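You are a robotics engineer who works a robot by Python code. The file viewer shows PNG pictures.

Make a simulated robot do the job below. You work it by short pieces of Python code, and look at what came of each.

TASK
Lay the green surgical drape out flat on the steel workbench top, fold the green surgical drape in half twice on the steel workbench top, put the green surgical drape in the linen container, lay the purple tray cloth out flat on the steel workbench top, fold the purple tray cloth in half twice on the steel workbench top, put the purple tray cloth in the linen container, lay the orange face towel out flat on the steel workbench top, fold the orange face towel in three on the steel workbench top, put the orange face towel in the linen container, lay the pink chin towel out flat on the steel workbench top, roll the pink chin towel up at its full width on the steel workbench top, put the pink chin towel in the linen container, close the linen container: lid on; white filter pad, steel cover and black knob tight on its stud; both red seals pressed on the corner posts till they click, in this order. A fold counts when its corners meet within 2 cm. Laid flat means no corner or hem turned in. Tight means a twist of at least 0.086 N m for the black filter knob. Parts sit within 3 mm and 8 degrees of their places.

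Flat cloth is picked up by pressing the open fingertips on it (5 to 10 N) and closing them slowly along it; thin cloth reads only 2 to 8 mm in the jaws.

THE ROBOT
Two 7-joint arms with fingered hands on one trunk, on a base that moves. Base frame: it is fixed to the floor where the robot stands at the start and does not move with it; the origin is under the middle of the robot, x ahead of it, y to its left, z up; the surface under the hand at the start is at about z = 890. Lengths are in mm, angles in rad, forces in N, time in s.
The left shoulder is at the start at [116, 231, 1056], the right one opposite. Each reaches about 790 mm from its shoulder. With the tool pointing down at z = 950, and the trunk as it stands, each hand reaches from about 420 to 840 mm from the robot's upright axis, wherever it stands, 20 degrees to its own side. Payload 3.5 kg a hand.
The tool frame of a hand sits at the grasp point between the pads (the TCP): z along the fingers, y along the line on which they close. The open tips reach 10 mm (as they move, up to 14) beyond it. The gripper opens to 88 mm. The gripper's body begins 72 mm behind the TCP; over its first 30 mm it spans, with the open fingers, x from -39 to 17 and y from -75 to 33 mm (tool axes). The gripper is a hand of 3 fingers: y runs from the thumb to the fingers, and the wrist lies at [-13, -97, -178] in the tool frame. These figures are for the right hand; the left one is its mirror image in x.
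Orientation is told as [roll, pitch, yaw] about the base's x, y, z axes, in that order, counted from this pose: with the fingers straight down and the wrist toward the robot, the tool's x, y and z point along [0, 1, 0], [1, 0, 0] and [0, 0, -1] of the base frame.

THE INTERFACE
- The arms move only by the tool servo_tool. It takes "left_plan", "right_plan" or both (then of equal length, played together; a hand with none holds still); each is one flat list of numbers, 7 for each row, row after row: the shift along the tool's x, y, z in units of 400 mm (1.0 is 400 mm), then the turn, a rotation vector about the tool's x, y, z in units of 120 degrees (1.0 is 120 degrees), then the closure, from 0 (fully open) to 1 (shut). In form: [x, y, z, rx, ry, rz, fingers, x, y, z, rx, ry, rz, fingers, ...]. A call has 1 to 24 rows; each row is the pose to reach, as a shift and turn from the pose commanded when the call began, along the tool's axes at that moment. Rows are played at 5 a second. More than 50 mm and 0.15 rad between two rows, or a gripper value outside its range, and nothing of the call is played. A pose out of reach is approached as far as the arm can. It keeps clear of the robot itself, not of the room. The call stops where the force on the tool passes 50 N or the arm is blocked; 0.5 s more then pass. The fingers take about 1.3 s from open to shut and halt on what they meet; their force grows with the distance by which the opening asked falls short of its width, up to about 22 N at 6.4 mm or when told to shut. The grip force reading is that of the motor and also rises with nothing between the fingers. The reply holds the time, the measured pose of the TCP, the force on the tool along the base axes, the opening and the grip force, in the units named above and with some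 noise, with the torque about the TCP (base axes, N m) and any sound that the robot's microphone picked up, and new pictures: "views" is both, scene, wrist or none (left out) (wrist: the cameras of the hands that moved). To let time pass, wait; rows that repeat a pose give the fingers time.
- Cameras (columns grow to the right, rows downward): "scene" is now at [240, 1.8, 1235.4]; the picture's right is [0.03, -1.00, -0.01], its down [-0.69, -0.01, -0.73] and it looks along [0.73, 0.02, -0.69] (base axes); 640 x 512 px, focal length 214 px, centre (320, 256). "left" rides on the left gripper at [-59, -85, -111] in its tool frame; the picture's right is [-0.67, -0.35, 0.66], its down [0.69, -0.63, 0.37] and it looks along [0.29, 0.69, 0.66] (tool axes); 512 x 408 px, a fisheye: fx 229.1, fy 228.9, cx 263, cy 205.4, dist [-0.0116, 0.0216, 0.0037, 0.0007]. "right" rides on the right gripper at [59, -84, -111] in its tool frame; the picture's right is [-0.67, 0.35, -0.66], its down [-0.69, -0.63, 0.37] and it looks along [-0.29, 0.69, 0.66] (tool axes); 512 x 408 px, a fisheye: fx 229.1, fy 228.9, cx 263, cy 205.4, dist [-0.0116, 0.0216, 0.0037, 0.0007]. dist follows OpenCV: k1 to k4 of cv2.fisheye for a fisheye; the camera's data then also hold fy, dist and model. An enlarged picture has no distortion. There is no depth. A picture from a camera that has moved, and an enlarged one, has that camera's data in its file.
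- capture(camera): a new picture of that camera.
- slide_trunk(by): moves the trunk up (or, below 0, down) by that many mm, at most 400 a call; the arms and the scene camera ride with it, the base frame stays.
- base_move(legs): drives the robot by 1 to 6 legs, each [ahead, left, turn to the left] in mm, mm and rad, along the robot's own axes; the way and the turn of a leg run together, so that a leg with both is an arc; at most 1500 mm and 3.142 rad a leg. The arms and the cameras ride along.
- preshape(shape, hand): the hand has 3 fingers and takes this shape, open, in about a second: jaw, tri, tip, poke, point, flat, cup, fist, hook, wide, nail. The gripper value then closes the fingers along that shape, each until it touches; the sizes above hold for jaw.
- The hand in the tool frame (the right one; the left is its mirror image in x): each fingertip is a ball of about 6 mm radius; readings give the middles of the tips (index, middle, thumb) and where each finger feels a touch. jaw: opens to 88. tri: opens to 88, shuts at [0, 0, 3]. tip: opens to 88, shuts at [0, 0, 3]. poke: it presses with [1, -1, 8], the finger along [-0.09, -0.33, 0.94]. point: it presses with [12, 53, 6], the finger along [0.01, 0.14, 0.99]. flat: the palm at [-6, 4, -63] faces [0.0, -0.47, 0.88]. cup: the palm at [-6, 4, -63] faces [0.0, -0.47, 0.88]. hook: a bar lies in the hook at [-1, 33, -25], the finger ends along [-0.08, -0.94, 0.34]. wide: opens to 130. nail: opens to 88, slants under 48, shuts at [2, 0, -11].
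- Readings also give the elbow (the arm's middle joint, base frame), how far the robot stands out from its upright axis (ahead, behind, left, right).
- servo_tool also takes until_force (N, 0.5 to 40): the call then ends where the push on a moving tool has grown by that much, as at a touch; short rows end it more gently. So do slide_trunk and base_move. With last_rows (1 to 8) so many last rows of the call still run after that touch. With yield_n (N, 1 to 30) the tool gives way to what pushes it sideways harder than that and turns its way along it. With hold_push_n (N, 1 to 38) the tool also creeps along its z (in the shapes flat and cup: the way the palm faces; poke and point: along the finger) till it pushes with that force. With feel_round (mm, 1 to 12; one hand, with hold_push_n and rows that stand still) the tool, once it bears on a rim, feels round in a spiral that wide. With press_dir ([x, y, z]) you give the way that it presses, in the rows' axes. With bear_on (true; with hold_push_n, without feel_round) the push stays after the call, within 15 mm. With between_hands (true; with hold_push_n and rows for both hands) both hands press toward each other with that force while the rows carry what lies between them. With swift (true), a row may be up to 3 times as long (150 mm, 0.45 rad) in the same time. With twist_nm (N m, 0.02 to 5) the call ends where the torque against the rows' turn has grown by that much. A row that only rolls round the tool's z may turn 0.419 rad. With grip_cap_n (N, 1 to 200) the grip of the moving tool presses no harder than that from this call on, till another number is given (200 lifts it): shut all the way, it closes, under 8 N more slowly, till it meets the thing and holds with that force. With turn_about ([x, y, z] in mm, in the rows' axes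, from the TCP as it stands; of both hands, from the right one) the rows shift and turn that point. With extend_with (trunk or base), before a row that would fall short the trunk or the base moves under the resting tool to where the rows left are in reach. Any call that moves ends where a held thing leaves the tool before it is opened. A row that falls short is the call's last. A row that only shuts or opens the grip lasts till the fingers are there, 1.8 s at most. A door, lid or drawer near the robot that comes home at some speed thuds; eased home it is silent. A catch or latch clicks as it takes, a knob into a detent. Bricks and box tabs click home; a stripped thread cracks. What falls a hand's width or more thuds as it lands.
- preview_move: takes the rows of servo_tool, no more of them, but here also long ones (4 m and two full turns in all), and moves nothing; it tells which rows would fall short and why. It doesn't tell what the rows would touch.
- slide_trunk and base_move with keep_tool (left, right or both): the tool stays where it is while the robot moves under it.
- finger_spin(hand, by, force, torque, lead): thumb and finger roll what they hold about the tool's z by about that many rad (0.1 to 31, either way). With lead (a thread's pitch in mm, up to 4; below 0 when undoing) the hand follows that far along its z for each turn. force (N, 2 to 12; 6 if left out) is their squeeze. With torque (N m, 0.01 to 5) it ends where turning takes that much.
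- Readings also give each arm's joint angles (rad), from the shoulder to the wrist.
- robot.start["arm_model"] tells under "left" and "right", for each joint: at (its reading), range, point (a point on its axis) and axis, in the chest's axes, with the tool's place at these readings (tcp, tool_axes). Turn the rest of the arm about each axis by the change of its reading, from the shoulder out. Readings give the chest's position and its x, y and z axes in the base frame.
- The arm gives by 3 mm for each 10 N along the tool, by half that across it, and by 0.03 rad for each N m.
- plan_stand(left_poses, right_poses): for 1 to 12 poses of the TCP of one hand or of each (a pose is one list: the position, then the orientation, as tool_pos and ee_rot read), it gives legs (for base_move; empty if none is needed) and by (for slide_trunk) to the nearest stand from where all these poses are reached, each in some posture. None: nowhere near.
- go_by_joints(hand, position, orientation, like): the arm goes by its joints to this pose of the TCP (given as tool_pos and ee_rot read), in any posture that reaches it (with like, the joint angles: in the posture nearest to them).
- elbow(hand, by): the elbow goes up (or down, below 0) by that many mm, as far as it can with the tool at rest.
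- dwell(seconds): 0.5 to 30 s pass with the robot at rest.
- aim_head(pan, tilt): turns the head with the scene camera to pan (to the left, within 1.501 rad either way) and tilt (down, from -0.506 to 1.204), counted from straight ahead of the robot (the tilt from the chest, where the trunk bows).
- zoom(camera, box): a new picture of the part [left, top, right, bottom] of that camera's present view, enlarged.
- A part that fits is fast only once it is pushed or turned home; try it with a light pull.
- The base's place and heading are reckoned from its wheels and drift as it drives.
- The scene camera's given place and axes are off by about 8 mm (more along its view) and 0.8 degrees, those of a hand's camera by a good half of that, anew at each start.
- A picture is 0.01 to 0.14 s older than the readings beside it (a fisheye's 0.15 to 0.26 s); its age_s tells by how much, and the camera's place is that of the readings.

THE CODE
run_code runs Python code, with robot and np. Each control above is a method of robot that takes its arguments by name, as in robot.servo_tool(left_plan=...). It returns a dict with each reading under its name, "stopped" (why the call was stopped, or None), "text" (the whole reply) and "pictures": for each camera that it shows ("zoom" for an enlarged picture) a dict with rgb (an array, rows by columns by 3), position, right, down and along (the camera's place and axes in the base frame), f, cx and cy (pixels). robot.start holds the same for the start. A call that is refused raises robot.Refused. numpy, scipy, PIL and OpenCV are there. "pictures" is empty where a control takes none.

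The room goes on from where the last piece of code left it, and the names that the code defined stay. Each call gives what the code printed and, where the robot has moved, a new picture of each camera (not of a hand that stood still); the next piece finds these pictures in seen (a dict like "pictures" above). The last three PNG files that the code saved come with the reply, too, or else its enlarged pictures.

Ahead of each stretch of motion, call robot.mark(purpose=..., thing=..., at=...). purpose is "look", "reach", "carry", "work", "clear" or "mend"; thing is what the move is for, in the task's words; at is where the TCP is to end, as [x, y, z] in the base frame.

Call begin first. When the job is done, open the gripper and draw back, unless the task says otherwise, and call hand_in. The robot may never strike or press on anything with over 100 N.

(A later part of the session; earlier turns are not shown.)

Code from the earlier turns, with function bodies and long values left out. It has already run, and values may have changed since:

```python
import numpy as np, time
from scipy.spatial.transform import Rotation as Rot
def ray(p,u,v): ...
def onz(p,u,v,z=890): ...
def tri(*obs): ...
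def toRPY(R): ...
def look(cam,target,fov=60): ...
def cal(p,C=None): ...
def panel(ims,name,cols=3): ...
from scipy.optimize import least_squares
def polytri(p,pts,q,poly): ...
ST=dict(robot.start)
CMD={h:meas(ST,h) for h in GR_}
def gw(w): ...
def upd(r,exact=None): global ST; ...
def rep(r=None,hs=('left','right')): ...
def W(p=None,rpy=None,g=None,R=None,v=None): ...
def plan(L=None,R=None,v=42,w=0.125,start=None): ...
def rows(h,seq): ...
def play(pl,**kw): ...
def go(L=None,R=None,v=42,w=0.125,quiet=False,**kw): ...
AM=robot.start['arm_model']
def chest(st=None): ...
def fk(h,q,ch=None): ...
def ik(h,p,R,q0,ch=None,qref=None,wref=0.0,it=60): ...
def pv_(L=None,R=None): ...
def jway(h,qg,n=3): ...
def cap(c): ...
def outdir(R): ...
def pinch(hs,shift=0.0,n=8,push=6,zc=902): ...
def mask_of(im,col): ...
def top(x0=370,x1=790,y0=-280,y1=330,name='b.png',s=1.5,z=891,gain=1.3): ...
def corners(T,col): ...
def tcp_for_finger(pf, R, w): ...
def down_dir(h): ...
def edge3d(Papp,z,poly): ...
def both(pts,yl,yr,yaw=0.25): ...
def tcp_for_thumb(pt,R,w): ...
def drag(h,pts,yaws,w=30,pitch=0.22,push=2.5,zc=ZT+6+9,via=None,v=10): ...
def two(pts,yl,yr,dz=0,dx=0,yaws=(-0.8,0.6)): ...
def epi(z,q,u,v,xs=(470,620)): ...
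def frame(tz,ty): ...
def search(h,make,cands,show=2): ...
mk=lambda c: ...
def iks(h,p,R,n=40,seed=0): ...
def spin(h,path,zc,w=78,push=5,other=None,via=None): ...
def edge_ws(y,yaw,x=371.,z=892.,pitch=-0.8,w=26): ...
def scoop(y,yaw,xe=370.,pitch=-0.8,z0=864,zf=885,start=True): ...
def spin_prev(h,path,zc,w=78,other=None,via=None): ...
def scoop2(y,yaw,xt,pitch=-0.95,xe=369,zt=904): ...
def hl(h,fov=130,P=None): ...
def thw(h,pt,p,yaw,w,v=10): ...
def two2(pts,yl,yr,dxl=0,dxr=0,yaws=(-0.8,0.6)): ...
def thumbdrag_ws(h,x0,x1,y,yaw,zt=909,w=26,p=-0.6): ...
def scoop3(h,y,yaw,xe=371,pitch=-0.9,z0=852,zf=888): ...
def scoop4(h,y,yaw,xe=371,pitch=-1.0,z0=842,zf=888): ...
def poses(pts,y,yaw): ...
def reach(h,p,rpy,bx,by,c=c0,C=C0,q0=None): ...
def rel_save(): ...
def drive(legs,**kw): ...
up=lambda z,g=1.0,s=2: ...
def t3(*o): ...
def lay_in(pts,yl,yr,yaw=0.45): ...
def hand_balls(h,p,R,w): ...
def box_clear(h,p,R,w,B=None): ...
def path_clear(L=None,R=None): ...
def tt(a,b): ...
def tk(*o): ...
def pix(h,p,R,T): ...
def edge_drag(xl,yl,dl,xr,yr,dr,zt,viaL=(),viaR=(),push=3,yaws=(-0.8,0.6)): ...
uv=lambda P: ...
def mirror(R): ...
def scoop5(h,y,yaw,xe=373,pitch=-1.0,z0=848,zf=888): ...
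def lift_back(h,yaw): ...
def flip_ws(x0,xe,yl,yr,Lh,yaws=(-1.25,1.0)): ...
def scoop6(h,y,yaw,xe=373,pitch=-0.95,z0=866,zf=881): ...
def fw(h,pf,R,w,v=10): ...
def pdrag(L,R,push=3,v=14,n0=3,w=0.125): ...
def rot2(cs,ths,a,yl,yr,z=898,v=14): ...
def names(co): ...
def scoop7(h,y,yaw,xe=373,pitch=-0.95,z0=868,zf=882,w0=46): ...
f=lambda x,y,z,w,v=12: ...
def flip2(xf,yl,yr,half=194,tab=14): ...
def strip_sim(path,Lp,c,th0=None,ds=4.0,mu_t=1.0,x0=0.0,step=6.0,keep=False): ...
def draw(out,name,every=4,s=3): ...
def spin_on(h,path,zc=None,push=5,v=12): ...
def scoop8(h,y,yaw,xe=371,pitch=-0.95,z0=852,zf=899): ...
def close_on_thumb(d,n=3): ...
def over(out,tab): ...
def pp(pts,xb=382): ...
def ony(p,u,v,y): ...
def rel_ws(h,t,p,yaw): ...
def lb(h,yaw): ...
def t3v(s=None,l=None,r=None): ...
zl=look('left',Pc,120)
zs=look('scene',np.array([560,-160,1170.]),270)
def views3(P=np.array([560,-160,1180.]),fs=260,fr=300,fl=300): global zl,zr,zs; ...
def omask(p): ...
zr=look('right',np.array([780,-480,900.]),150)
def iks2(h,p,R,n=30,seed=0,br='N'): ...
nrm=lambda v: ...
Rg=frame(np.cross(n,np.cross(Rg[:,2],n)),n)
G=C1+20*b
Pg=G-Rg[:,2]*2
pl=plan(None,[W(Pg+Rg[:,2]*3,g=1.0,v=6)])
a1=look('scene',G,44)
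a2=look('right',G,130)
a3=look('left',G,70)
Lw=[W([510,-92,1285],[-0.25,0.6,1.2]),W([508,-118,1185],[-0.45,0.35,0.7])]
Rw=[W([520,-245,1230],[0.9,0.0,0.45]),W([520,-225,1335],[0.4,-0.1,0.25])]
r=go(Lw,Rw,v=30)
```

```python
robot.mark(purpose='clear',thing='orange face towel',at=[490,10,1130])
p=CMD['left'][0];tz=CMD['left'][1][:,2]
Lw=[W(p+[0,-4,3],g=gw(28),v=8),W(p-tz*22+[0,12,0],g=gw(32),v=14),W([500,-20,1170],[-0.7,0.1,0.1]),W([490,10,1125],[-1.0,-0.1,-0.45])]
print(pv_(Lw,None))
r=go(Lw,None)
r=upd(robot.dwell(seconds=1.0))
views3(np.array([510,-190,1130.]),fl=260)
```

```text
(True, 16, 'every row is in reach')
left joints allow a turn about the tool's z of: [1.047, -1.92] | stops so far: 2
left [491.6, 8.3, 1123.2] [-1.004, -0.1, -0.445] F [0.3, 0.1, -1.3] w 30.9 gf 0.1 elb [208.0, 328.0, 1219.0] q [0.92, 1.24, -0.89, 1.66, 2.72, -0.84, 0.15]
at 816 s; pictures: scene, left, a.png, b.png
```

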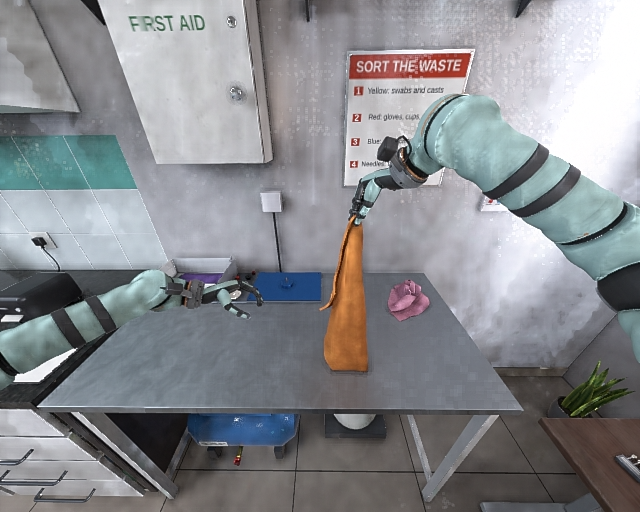

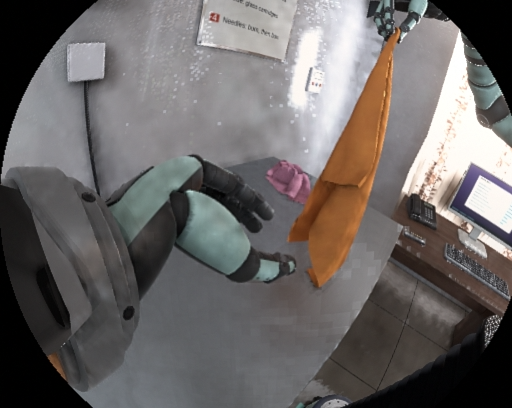

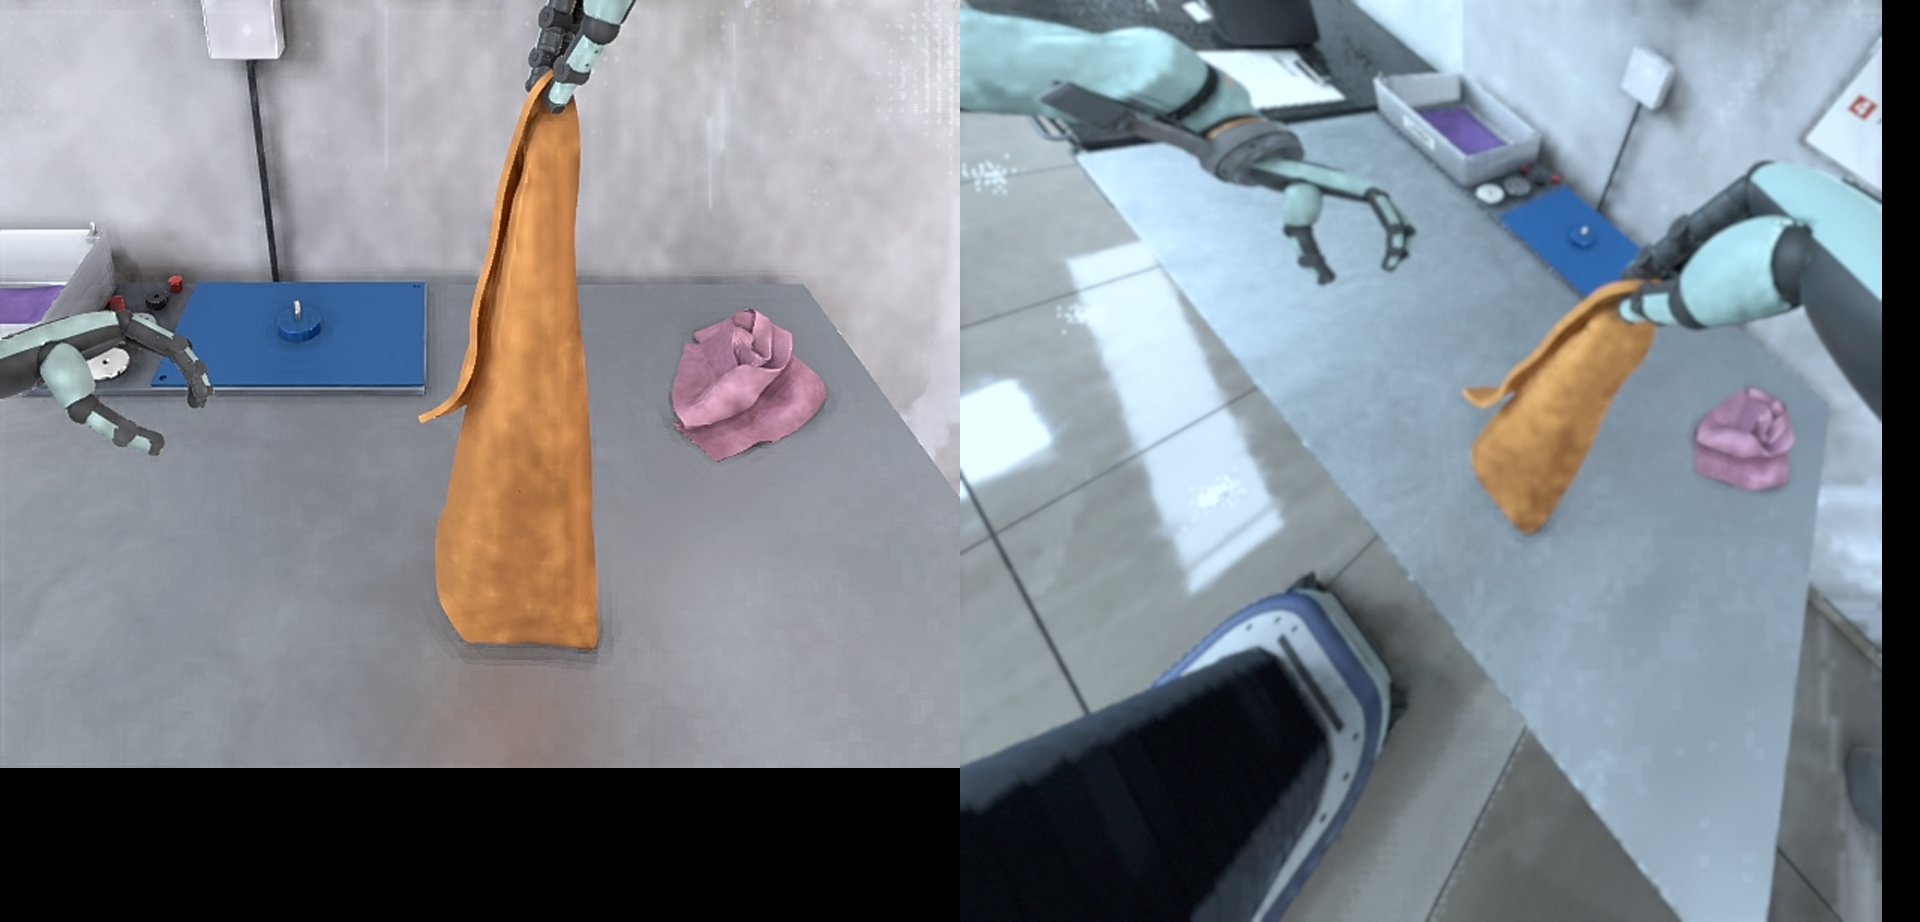

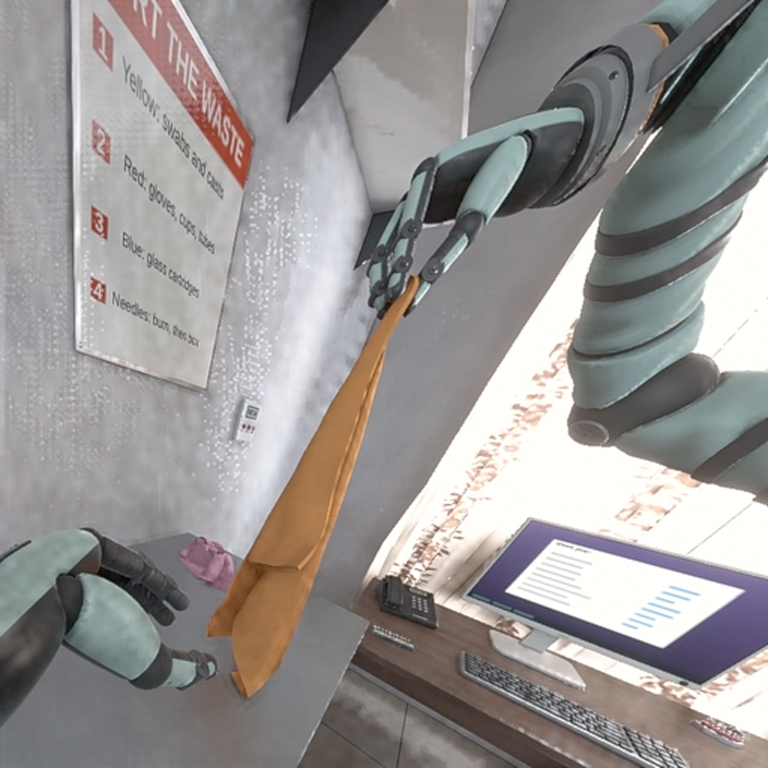

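```python
A,e=tri((cal(zs),421/1.5,421/1.5),(cal(zl),297/1.5,568/1.5),(cal(zr),(1463-960)/1.8,392/1.8));print(A,e,np.linalg.norm(A-CMD['right'][0]))
a1=look('scene',A+[10,-10,10],50);a2=look('right',A+[10,-10,10],60);a3=look('left',A+[10,-10,10],70)
panel([up(a1,0.8,1),up(a2,0.8,1.25),up(a3,0.8,1.25)],'a.png',3)
```

```text
[ 483.6 -150.1 1124.2] [0.4, 1.2, 1.0] 225.17114780409574
at 816 s; pictures: a.png
```

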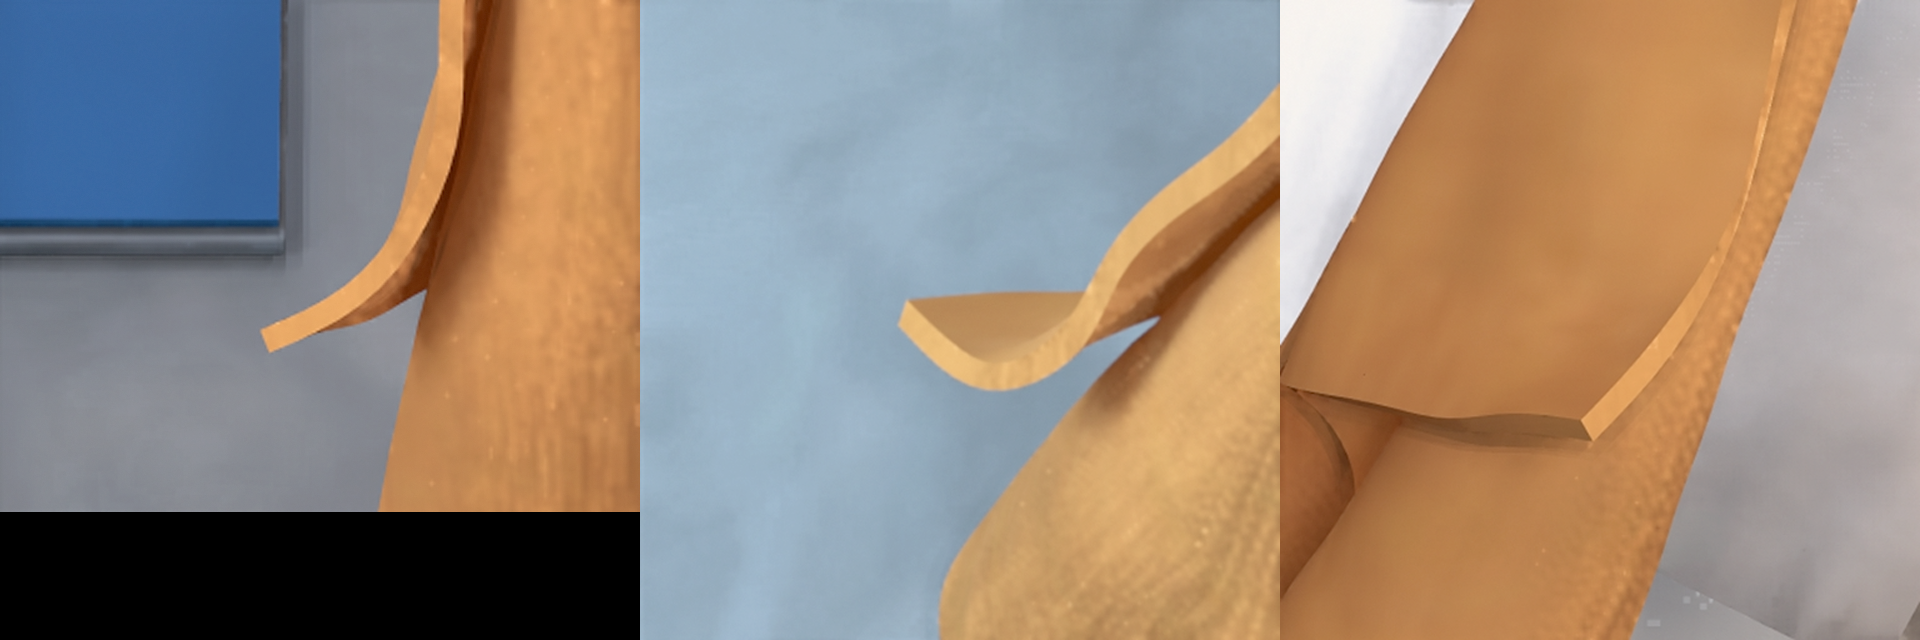

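```python
A,e=tri((cal(a1),265,341),(cal(a2),(903-640)/1.25,312/1.25),(cal(a3),(1587-1280)/1.25,430/1.25));print(A,e)
sp=[((u-1280)/1.25,v/1.25) for u,v in[(1587,430),(1650,360),(1690,305),(1722,250),(1750,180),(1775,80)]]
sh=polytri(a2,[((u-640)/1.25,v/1.25) for u,v in[(950,358),(1000,375),(1060,348),(1110,275)]],a3,sp)
lg=polytri(a2,[((u-640)/1.25,v/1.25) for u,v in[(980,294),(1060,293)]],a3,[((u-1280)/1.25,v/1.25) for u,v in[(1582,419),(1520,412),(1450,418),(1380,403),(1290,386)]])
e1=nrm(sh[1][0]-A);e2=nrm(lg[0][0]-A);n=nrm(np.cross(e1,e2));n*=np.sign(n[2]);b=nrm(e1+e2);print(e1.round(2),e2.round(2),e1@e2,'n',n.round(2),'b',b.round(2))
```

```text
[ 483.4 -149.6 1125.2] [0.1, 0.3, 0.3]
(248.0, 286.4) [ 482.2 -162.9 1133.6] [0.5, 0.5]
(288.0, 300.0) [ 482.4 -173.3 1145.8] [0.0, 0.0]
(336.0, 278.4) [ 485.5 -181.1 1168.4] [0.0, 0.0]
(376.0, 220.0) [ 490.7 -180.8 1178.6] [3.4, 3.4]
(272.0, 235.2) [ 493.4 -155.4 1121.9] [0.0, 0.0]
(336.0, 234.4) [ 503.9 -163.4 1114.4] [0.0, 0.0]
[-0.  -0.8  0.7] [ 0.8 -0.5 -0.3] 0.15915239213167973 n [0.5 0.6 0.7] b [ 0.5 -0.8  0.2]
at 816 s; pictures: none, as the robot has not moved
```

```python
G=A+19*b
for ty,tz in[(n,nrm(b+e2)),([0.6,0.3,0.74],[0.5,-0.85,-0.1]),([0.75,0.35,0.55],[0.5,-0.85,-0.15])]:
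    Rg=frame(tz,ty);print(toRPY(Rg).round(2),np.degrees(np.arccos(Rg[:,1]@n)).round(),iks2('left',G,Rg,12)[:1],iks2('left',G,Rg,12,br='P')[:1])
    Lw=[W(G-Rg[:,2]*45,R=Rg,g=gw(30)),W(G,v=14)];print(pv_(Lw,None))
```

```text
[-1.6 -0.7  0.8] 0.0 [(0.49, [0.32, 0.16, -0.64, 1.9, -1.16, -0.63, 2.51], [130.0, 106.0, 965.0])] [(0.59, [0.68, 0.51, -1.06, 1.92, 1.65, 1.25, -0.89], [227.0, 182.0, 1041.0])]
(True, 15, 'every row is in reach')
[-1.4 -0.8  0.4] 17.0 [(0.61, [0.33, 0.25, -0.49, 1.9, -0.68, -0.15, 1.89], [140.0, 135.0, 973.0])] [(0.59, [0.93, 0.77, -1.28, 1.93, 1.72, 1.05, -0.53], [264.0, 234.0, 1123.0])]
(True, 13, 'every row is in reach')
[-1.4 -0.6  0.4] 18.0 [(0.52, [0.33, 0.22, -0.5, 2.0, -0.18, -0.45, 1.7], [139.0, 128.0, 971.0])] [(0.49, [0.98, 0.78, -1.29, 2.02, 2.01, 1.14, -0.61], [271.0, 234.0, 1136.0])]
(True, 12, 'every row is in reach')
at 816 s; pictures: scene
```

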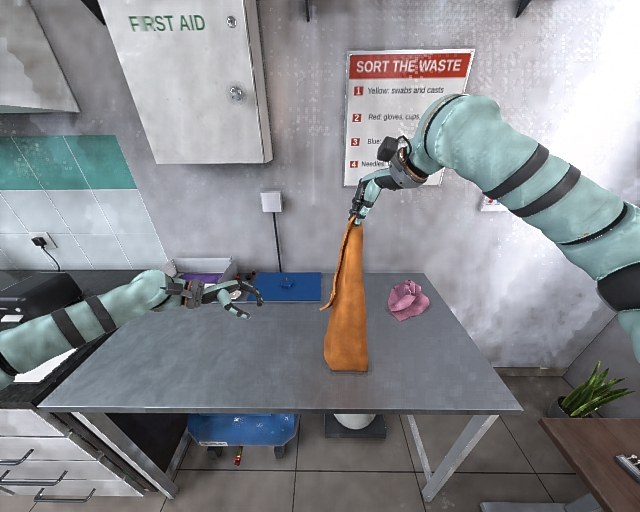

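```python
def track(h,ws,q0=None):
    q=np.array(ST[h+'_joint angles'] if q0 is None else q0);pl=plan(**{'L' if h=='left' else 'R':ws})[h];o=[]
    for p,R_,g in pl:
        q,e,a=ik(h,p,R_,q);o.append((q.round(2).tolist(),round(e,1),fk(h,q)[3][3].round().tolist()))
    return o
for ty,tz in[([0.8,0.1,0.58],[0.2,-0.95,-0.2]),([0.75,-0.1,0.62],[0.25,-0.88,-0.4]),([0.7,-0.15,0.7],[0.35,-0.8,-0.5])]:
    Rg=frame(tz,ty);Lw=[W(G-Rg[:,2]*45,R=Rg,g=gw(36)),W(G,v=14)]
    print(toRPY(Rg).round(2),np.degrees(np.arccos(Rg[:,1]@n)).round(),'A in tool',(Rg.T@(A-G)).round(),'short',(Rg.T@(sh[1][0]-G)).round(),'long',(Rg.T@(lg[1][0]-G)).round(),track('left',Lw)[-1],iks2('left',G,Rg,10)[:1])
```

```text
[-1.3 -0.6  0.1] 34.0 A in tool [  3. -10. -16.] short [-21.  -0.   3.] long [19. -0.  4.] ([0.45, 0.4, -0.46, 1.88, 1.05, -0.31, 0.67], np.float64(0.0), [176.0, 174.0, 1000.0]) [(0.63, [0.53, 0.53, -0.59, 1.89, 0.58, -0.18, 1.19], [193.0, 204.0, 1025.0])]
[-1.  -0.7 -0.1] 39.0 A in tool [  4. -12. -14.] short [-21.   3.  -2.] long [17. -2.  7.] ([0.51, 0.44, -0.46, 1.94, 0.89, -0.5, 0.77], np.float64(0.0), [191.0, 183.0, 1013.0]) [(0.57, [0.46, 0.34, -0.37, 1.94, 1.0, -0.6, 0.62], [180.0, 159.0, 998.0])]
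[-0.8 -0.8 -0.2] 41.0 A in tool [  5. -12. -13.] short [-20.   5.  -5.] long [15. -4. 10.] ([0.52, 0.44, -0.47, 2.0, 0.72, -0.6, 0.81], np.float64(0.0), [194.0, 182.0, 1014.0]) [(0.52, [0.47, 0.34, -0.39, 2.0, 0.82, -0.68, 0.65], [183.0, 158.0, 999.0])]
at 816 s; pictures: none, as the robot has not moved
```

```python
Rg=frame([0.25,-0.88,-0.4],[0.75,-0.1,0.62]);Pp=G-Rg[:,2]*52-Rg[:,1]*5
q1,e,a=ik('left',Pp,Rg,np.array([0.5,0.6,-0.5,2.0,1.0,-0.55,0.7]));print(q1.round(2),e)
def jpath(h,q1,n=7):
    q0=np.array(ST[h+'_joint angles'])
    for t in np.linspace(0,1,n):
        P,Rr,_,pts=fk(h,q0+(q1-q0)*t);print(P.round(),toRPY(Rr).round(2),'elb',pts[3].round())
jpath('left',q1)
```

```text
[ 0.5  0.6 -0.4  2.1  1.  -0.5  0.8] 0.0047799026543263465
[ 486.    9. 1127.] [-1.  -0.1 -0.5] elb [ 206.  331. 1218.]
[ 476.  -28. 1099.] [-0.9 -0.1 -0.5] elb [ 213.  318. 1184.]
[ 470.  -62. 1085.] [-0.9 -0.2 -0.5] elb [ 215.  304. 1150.]
[ 468.  -90. 1085.] [-0.9 -0.3 -0.5] elb [ 212.  288. 1117.]
[ 469. -111. 1097.] [-0.9 -0.4 -0.4] elb [ 204.  269. 1084.]
[ 473. -122. 1119.] [-0.9 -0.6 -0.3] elb [ 191.  249. 1054.]
[ 477. -119. 1148.] [-1.  -0.7 -0.1] elb [ 175.  227. 1026.]
at 816 s; pictures: none, as the robot has not moved
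```

```python
robot.mark(purpose='reach',thing='orange face towel',at=G.round().tolist())
r=upd(robot.go_by_joints(hand='left',position=Pp.tolist(),orientation=toRPY(Rg).tolist(),like=q1.tolist()));rep(r,['left'])
a1=look('scene',G,50);a2=look('right',G,60)
r=go([W(G-Rg[:,2]*28-Rg[:,1]*5,R=Rg,g=gw(40),v=12),W(G-Rg[:,1]*4,v=10)],None)
a1=look('scene',G,50);a2=look('right',G,70);a3=look('left',G,150)
panel([up(a1,0.8,1),up(a2,0.8,1.25),up(a3,0.8,1.25)],'a.png',3)
```

```text
stops so far: 2
left [477.3, -121.2, 1148.2] [-1.014, -0.698, -0.101] F [-0.4, 0.0, 0.4] w 30.9 gf 0.0 elb [238.0, 305.0, 1204.0] q [1.01, 1.12, -1.19, 2.11, 2.21, 0.48, -0.44] 
left joints allow a turn about the tool's z of: [0.175, -0.698] | stops so far: 2
left [489.4, -162.5, 1127.3] [-1.026, -0.705, -0.096] F [0.6, -0.1, 0.8] w 38.3 gf 0.0 elb [264.0, 266.0, 1178.0] q [1.04, 0.95, -1.24, 2.0, 2.19, 0.54, -0.51]
at 820 s; pictures: scene, left, a.png
```

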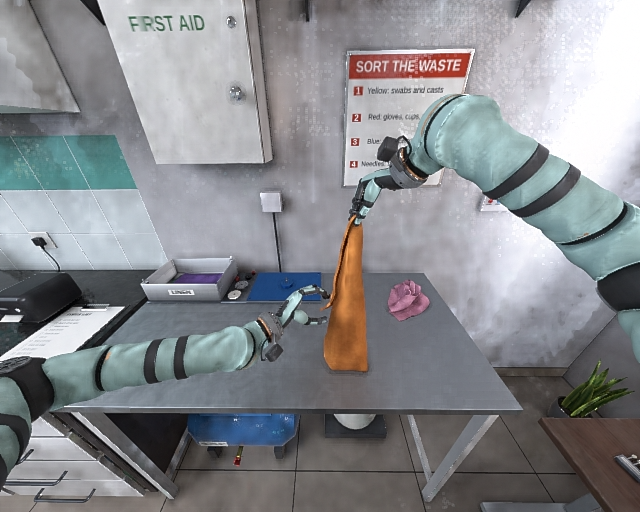

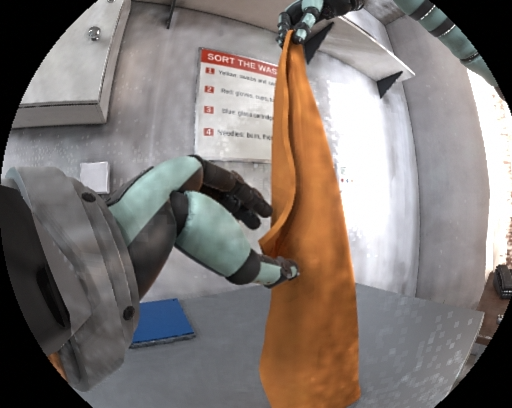

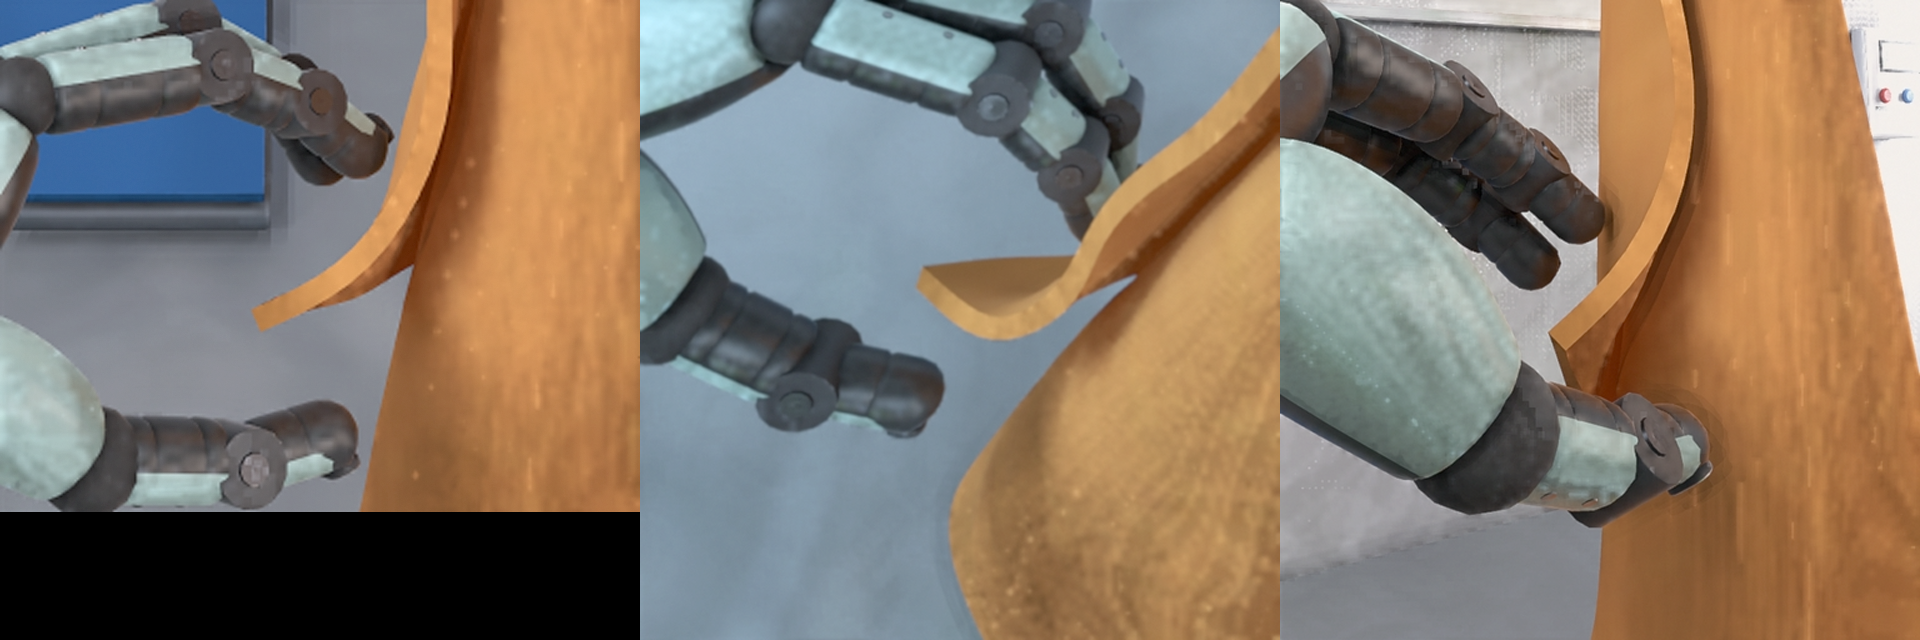

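```python
pl=plan([W(G+Rg[:,2]*1,g=1.0,v=6)],None);pl['left']+=[pl['left'][-1]]*4
r=play(pl);rep(r,['left'])
a1=look('scene',G,44);a2=look('right',G,60);a3=look('left',G,130)
panel([up(a1,0.8,1),up(a2,0.8,1.25),up(a3,0.8,1.25)],'a.png',3)
yc=-155
Lw=[W([510,-80,1240],[-0.5,-0.7,-0.25]),W([580,yc+104,1345],[0,-0.75,-0.4])]
Rw=[W([530,-245,1340],[0.25,-0.35,0.3]),W([580,yc-104,1345],[0,-0.75,0.4])]
print(pv_(Lw,Rw));print(track('left',Lw)[::3])
```

```text
left joints allow a turn about the tool's z of: [0.175, -0.698] | stops so far: 2
left [493.8, -164.0, 1129.1] [-1.026, -0.705, -0.096] F [-0.9, -0.6, 0.7] w 0.2 gf 13.3 elb [268.0, 265.0, 1179.0] q [1.05, 0.95, -1.24, 1.99, 2.2, 0.54, -0.51] 
(False, 9, 'left hand would fall short: row 9 (row 9: joint 3, 5 at its end (1 is at the shoulder); short by 7.0 mm and 0.035 rad; another posture of the arm reaches the last pose; with extend_with the robot looks for a place from which the r')
[([1.24, 1.03, -1.43, 2.02, 2.21, 0.63, -0.45], np.float64(0.0), [276.0, 270.0, 1232.0]), ([2.11, 1.25, -2.09, 2.16, 2.66, 0.63, -0.56], np.float64(0.0), [225.0, 267.0, 1420.0]), ([2.63, 0.99, -2.55, 1.92, 2.84, 0.48, -0.48], np.float64(1.1), [185.0, 183.0, 1522.0])]
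at 823 s; pictures: scene, left, a.png
```

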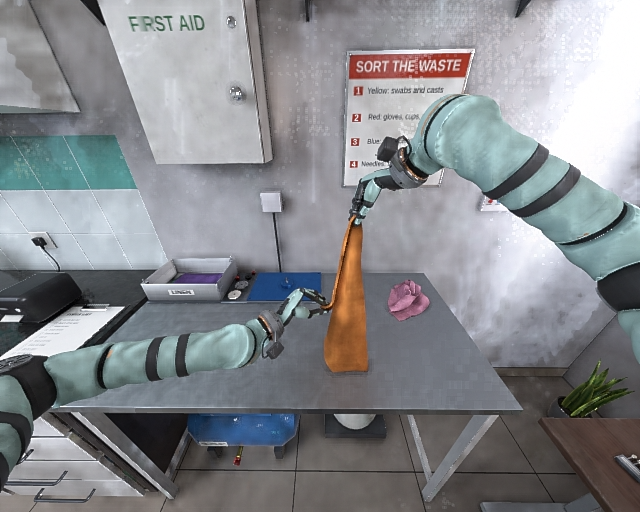

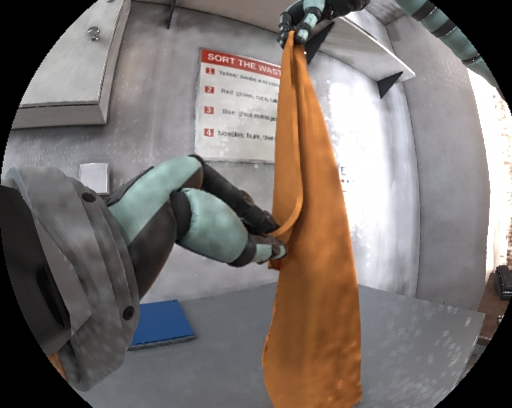

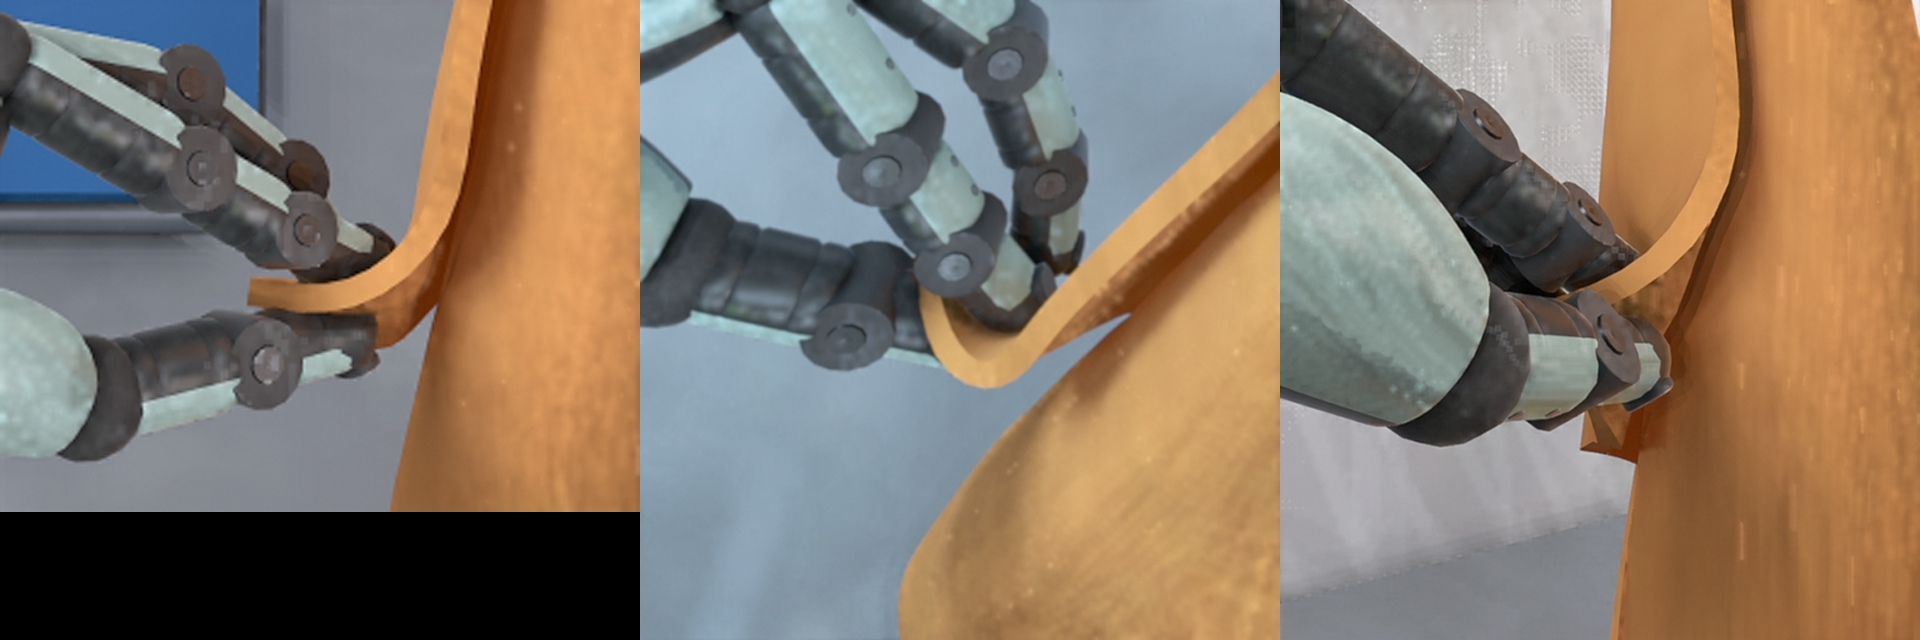

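```python
def selfmotion(h,dz,n=8,q0=None,pose=None):
    q=np.array(ST[h+'_joint angles'] if q0 is None else q0);P,R_=pose or fk(h,q)[:2];z0=fk(h,q)[3][3][2];lo,hi=np.array(AM[h]['range']).T
    for i in range(1,n*4+1):
        zt=z0+dz*i/(n*4);qq=q.copy()
        def res(x):
            p,r_,_,pts=fk(h,x);return np.r_[p-P,Rot.from_matrix(r_@R_.T).as_rotvec()*200,(pts[3][2]-zt)*0.3,(x-qq)*0.3]
        q=least_squares(res,np.clip(q,lo+.011,hi-.011),bounds=(lo+.01,hi-.01)).x
        if i%4==0: print(round(fk(h,q)[3][3][2]),q.round(2).tolist())
    return q
qq=selfmotion('left',-190)
print(track('left',Lw,qq)[::3])
```

```text
1156 [0.95, 0.91, -1.12, 1.99, 2.32, 0.46, -0.65]
1132 [0.86, 0.87, -1.0, 1.99, 2.49, 0.39, -0.85]
1108 [0.78, 0.81, -0.89, 1.98, 2.71, 0.34, -1.12]
1092 [0.73, 0.77, -0.83, 1.98, 2.85, 0.32, -1.31]
1083 [0.7, 0.75, -0.8, 1.98, 2.85, 0.32, -1.33]
1074 [0.67, 0.72, -0.78, 1.98, 2.85, 0.31, -1.36]
1066 [0.64, 0.7, -0.76, 1.98, 2.85, 0.31, -1.39]
1059 [0.62, 0.67, -0.74, 1.97, 2.85, 0.31, -1.42]
[([1.01, 0.97, -1.14, 2.02, 2.47, 0.48, -0.77], np.float64(0.0), [259.0, 274.0, 1177.0]), ([2.1, 1.25, -2.08, 2.16, 2.67, 0.63, -0.57], np.float64(0.0), [225.0, 269.0, 1418.0]), ([2.63, 0.99, -2.55, 1.92, 2.84, 0.48, -0.48], np.float64(1.1), [185.0, 183.0, 1522.0])]
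at 823 s; pictures: none, as the robot has not moved
```

```python
def wrist_path(h,pts,wrs,elbs):
    q=np.array(ST[h+'_joint angles']);o=[]
    for P,wr,ez in zip(pts,wrs,elbs):
        def res(x):
            p,r_,_,ps=fk(h,np.r_[x,wr]);return np.r_[p-P,(ps[3][2]-ez)*0.2]
        x=least_squares(res,q[:4]).x;q=np.r_[x,wr];o.append((np.array(P,float),fk(h,q)[1],q))
    return o
o=wrist_path('left',[[497,-145,1150],[502,-120,1180],[512,-90,1225],[535,-65,1285]],[[2.15,0.15,-0.42],[2.1,-0.25,-0.3],[1.95,-0.65,0.0],[1.7,-0.95,0.5]],[1180,1185,1205,1240])
for P,R_,q in o: print(P,toRPY(R_).round(2),q.round(2))
Lw=[W(P,R=R_) for P,R_,q in o]+[W([580,yc+104,1345],[0,-0.75,-0.4])]
Rw=[W([521,-227,1335]),W([523,-232,1336],[0.35,-0.15,0.26]),W([528,-240,1338],[0.25,-0.3,0.3]),W([545,-250,1341],[0.12,-0.5,0.35]),W([580,yc-104,1345],[0,-0.75,0.4])]
print([round(np.linalg.norm(a['p']-b_['p'])) for a,b_ in zip(Lw,Rw)],pv_(Lw,Rw))
for t in track('left',Lw)[::2]: print(t)
```

```text
[ 497. -145. 1150.] [-0.8 -0.8 -0.4] [ 1.   1.  -1.1  1.9  2.1  0.1 -0.4]
[ 502. -120. 1180.] [-0.5 -0.8 -0.7] [ 1.   1.  -0.8  1.9  2.1 -0.2 -0.3]
[ 512.  -90. 1225.] [-0.2 -0.7 -0.9] [ 1.   1.  -0.7  1.8  1.9 -0.7  0. ]
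[ 535.  -65. 1285.] [-0.1 -0.6 -0.8] [ 1.2  1.  -0.6  1.8  1.7 -0.9  0.5]
[204, 193, 188, 194, 208] (True, 13, 'every row is in reach')
([1.16, 0.98, -1.35, 1.96, 2.1, 0.54, -0.37], np.float64(0.0), [275.0, 266.0, 1206.0])
([1.19, 1.07, -1.29, 1.92, 1.74, 0.27, 0.01], np.float64(0.0), [265.0, 282.0, 1228.0])
([1.52, 1.19, -1.56, 1.88, 1.04, 0.28, 0.74], np.float64(0.0), [259.0, 286.0, 1310.0])
([1.93, 1.27, -1.85, 1.86, 0.55, 0.22, 1.37], np.float64(0.0), [234.0, 279.0, 1391.0])
([2.29, 1.23, -2.13, 1.84, 0.49, 0.05, 1.73], np.float64(0.0), [208.0, 255.0, 1453.0])
([2.02, 1.29, -1.65, 1.88, 1.03, -0.47, 1.34], np.float64(0.0), [223.0, 275.0, 1412.0])
([1.77, 1.22, -1.29, 1.88, 0.97, -0.84, 1.45], np.float64(0.0), [250.0, 273.0, 1373.0])
at 823 s; pictures: scene
```

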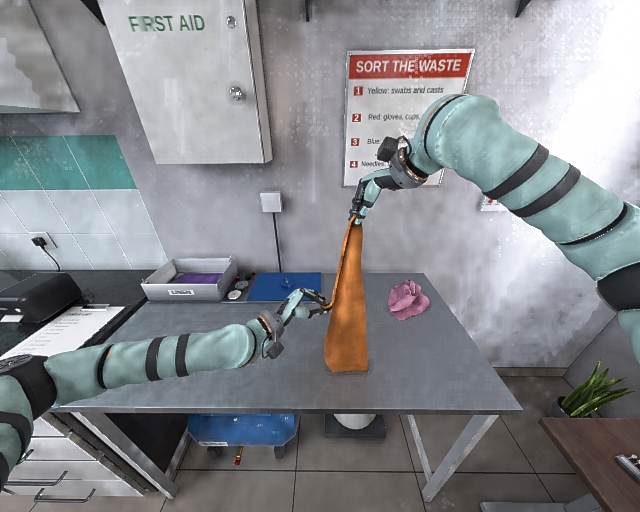

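```python
Lw[-1]=W([580,yc+106,1365],[0,-0.75,-0.45]);Rw[-1]=W([580,yc-106,1365],[0,-0.75,0.45])
robot.mark(purpose='carry',thing='orange face towel',at=[580,yc+106,1365])
r=go(Lw,Rw,v=32)
views3(np.array([580,-155,1140.]),fs=300)
```

```text
left joints allow a turn about the tool's z of: [0.175, -1.396] | right joints allow a turn about the tool's z of: [1.396, -4.712] | stops so far: 2
left [580.2, -46.9, 1365.4] [-0.004, -0.757, -0.452] F [0.0, 0.9, 0.0] w 0.2 gf 13.3 elb [253.0, 280.0, 1359.0] q [1.67, 1.22, -1.1, 1.85, 1.12, -0.84, 1.23] 
right [580.3, -260.4, 1365.4] [0.004, -0.742, 0.449] F [0.3, 0.4, -0.2] w 0.0 gf 13.1 elb [288.0, -567.0, 1279.0] q [1.38, 0.96, -0.62, 1.81, 1.17, -1.17, 1.05]
at 827 s; pictures: scene, right, left, a.png, b.png
```

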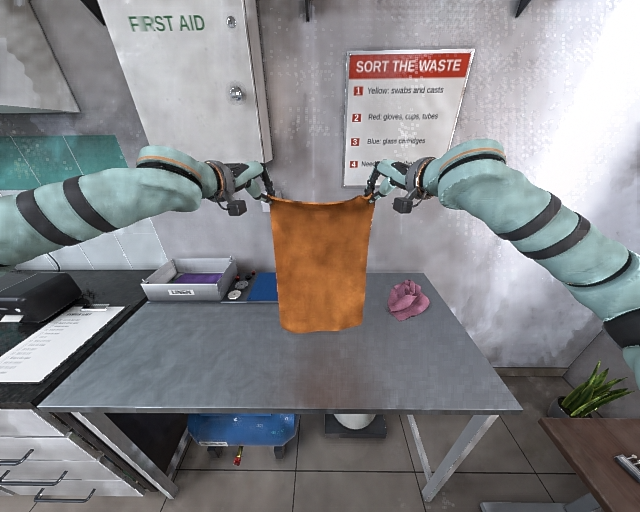

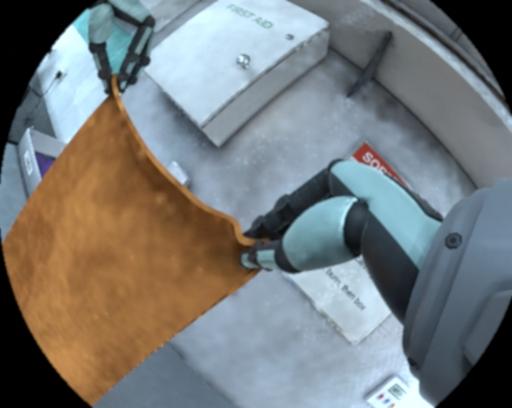

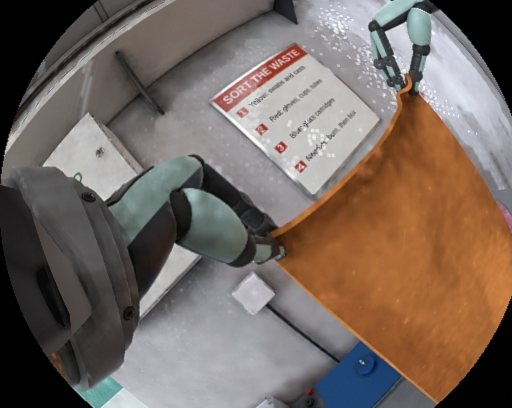

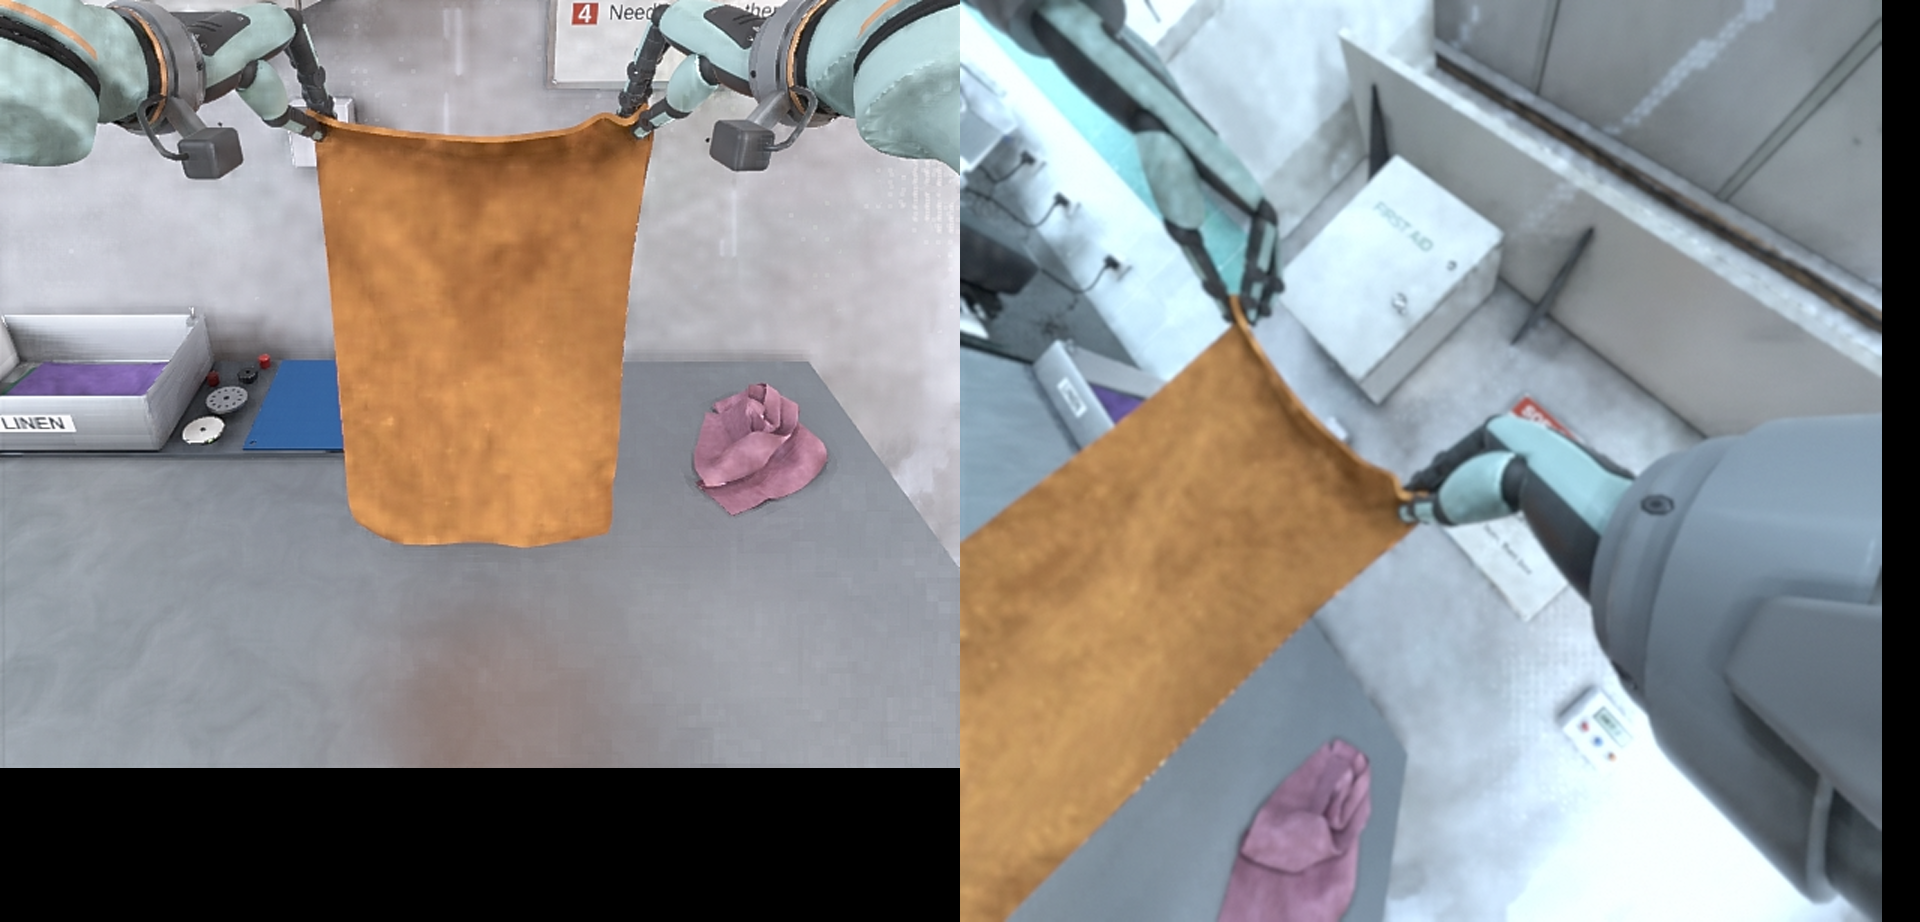

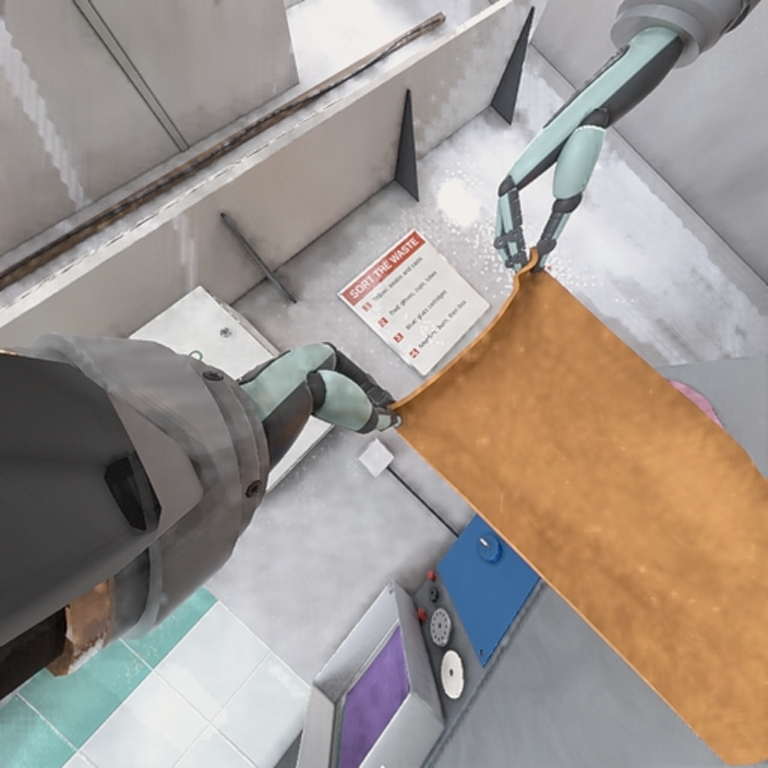

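```python
print('BL',tri((cal(zs),352/1.5,515/1.5),(cal(zl),735/1.5,763/1.5)))
def onx(p,u,v,x):
    o,d=ray(cal(p),u,v);return (o+d*(x-o[0])/d[0]).round()
print([onx(zs,u/1.5,v/1.5,590) for u,v in[(318,150),(652,150),(340,400),(622,400),(350,513),(480,545),(610,532)]])
print('pink',onz(cal(zs),695/1.5,470/1.5,900).round(),onz(cal(zs),699/1.5,487/1.5,892).round(),onz(cal(zs),733/1.5,515/1.5,891).round())
r=drive([[0,-140,0]])
T=top(600,1010,-680,-60,'a.png',s=2,z=893,gain=1.3)
```

```text
BL (array([ 543.9,  -37.5, 1024.2]), [1.2, 1.2])
[array([ 590.,  -38., 1340.]), array([ 590., -277., 1338.]), array([ 590.,  -30., 1117.]), array([ 590., -276., 1115.]), array([590., -24., 979.]), array([ 590., -151.,  934.]), array([ 590., -280.,  952.])]
pink [ 733. -410.  900.] [ 713. -410.  892.] [ 670. -437.  891.]
stops so far: 2
left [578.3, -188.0, 1365.2] [-0.001, -0.752, -0.457] F [0.7, 0.3, 0.3] w 0.2 gf 13.0 elb [251.0, 139.0, 1355.0] q [1.67, 1.22, -1.1, 1.85, 1.12, -0.84, 1.23] 
right [576.8, -401.7, 1363.7] [0.006, -0.743, 0.446] F [-0.1, -0.1, 0.1] w 0.0 gf 13.2 elb [286.0, -708.0, 1278.0] q [1.38, 0.96, -0.62, 1.82, 1.17, -1.17, 1.05] 
base [-5.8, -297.8, -0.003]
at 831 s; pictures: scene, right, left, a.png
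```

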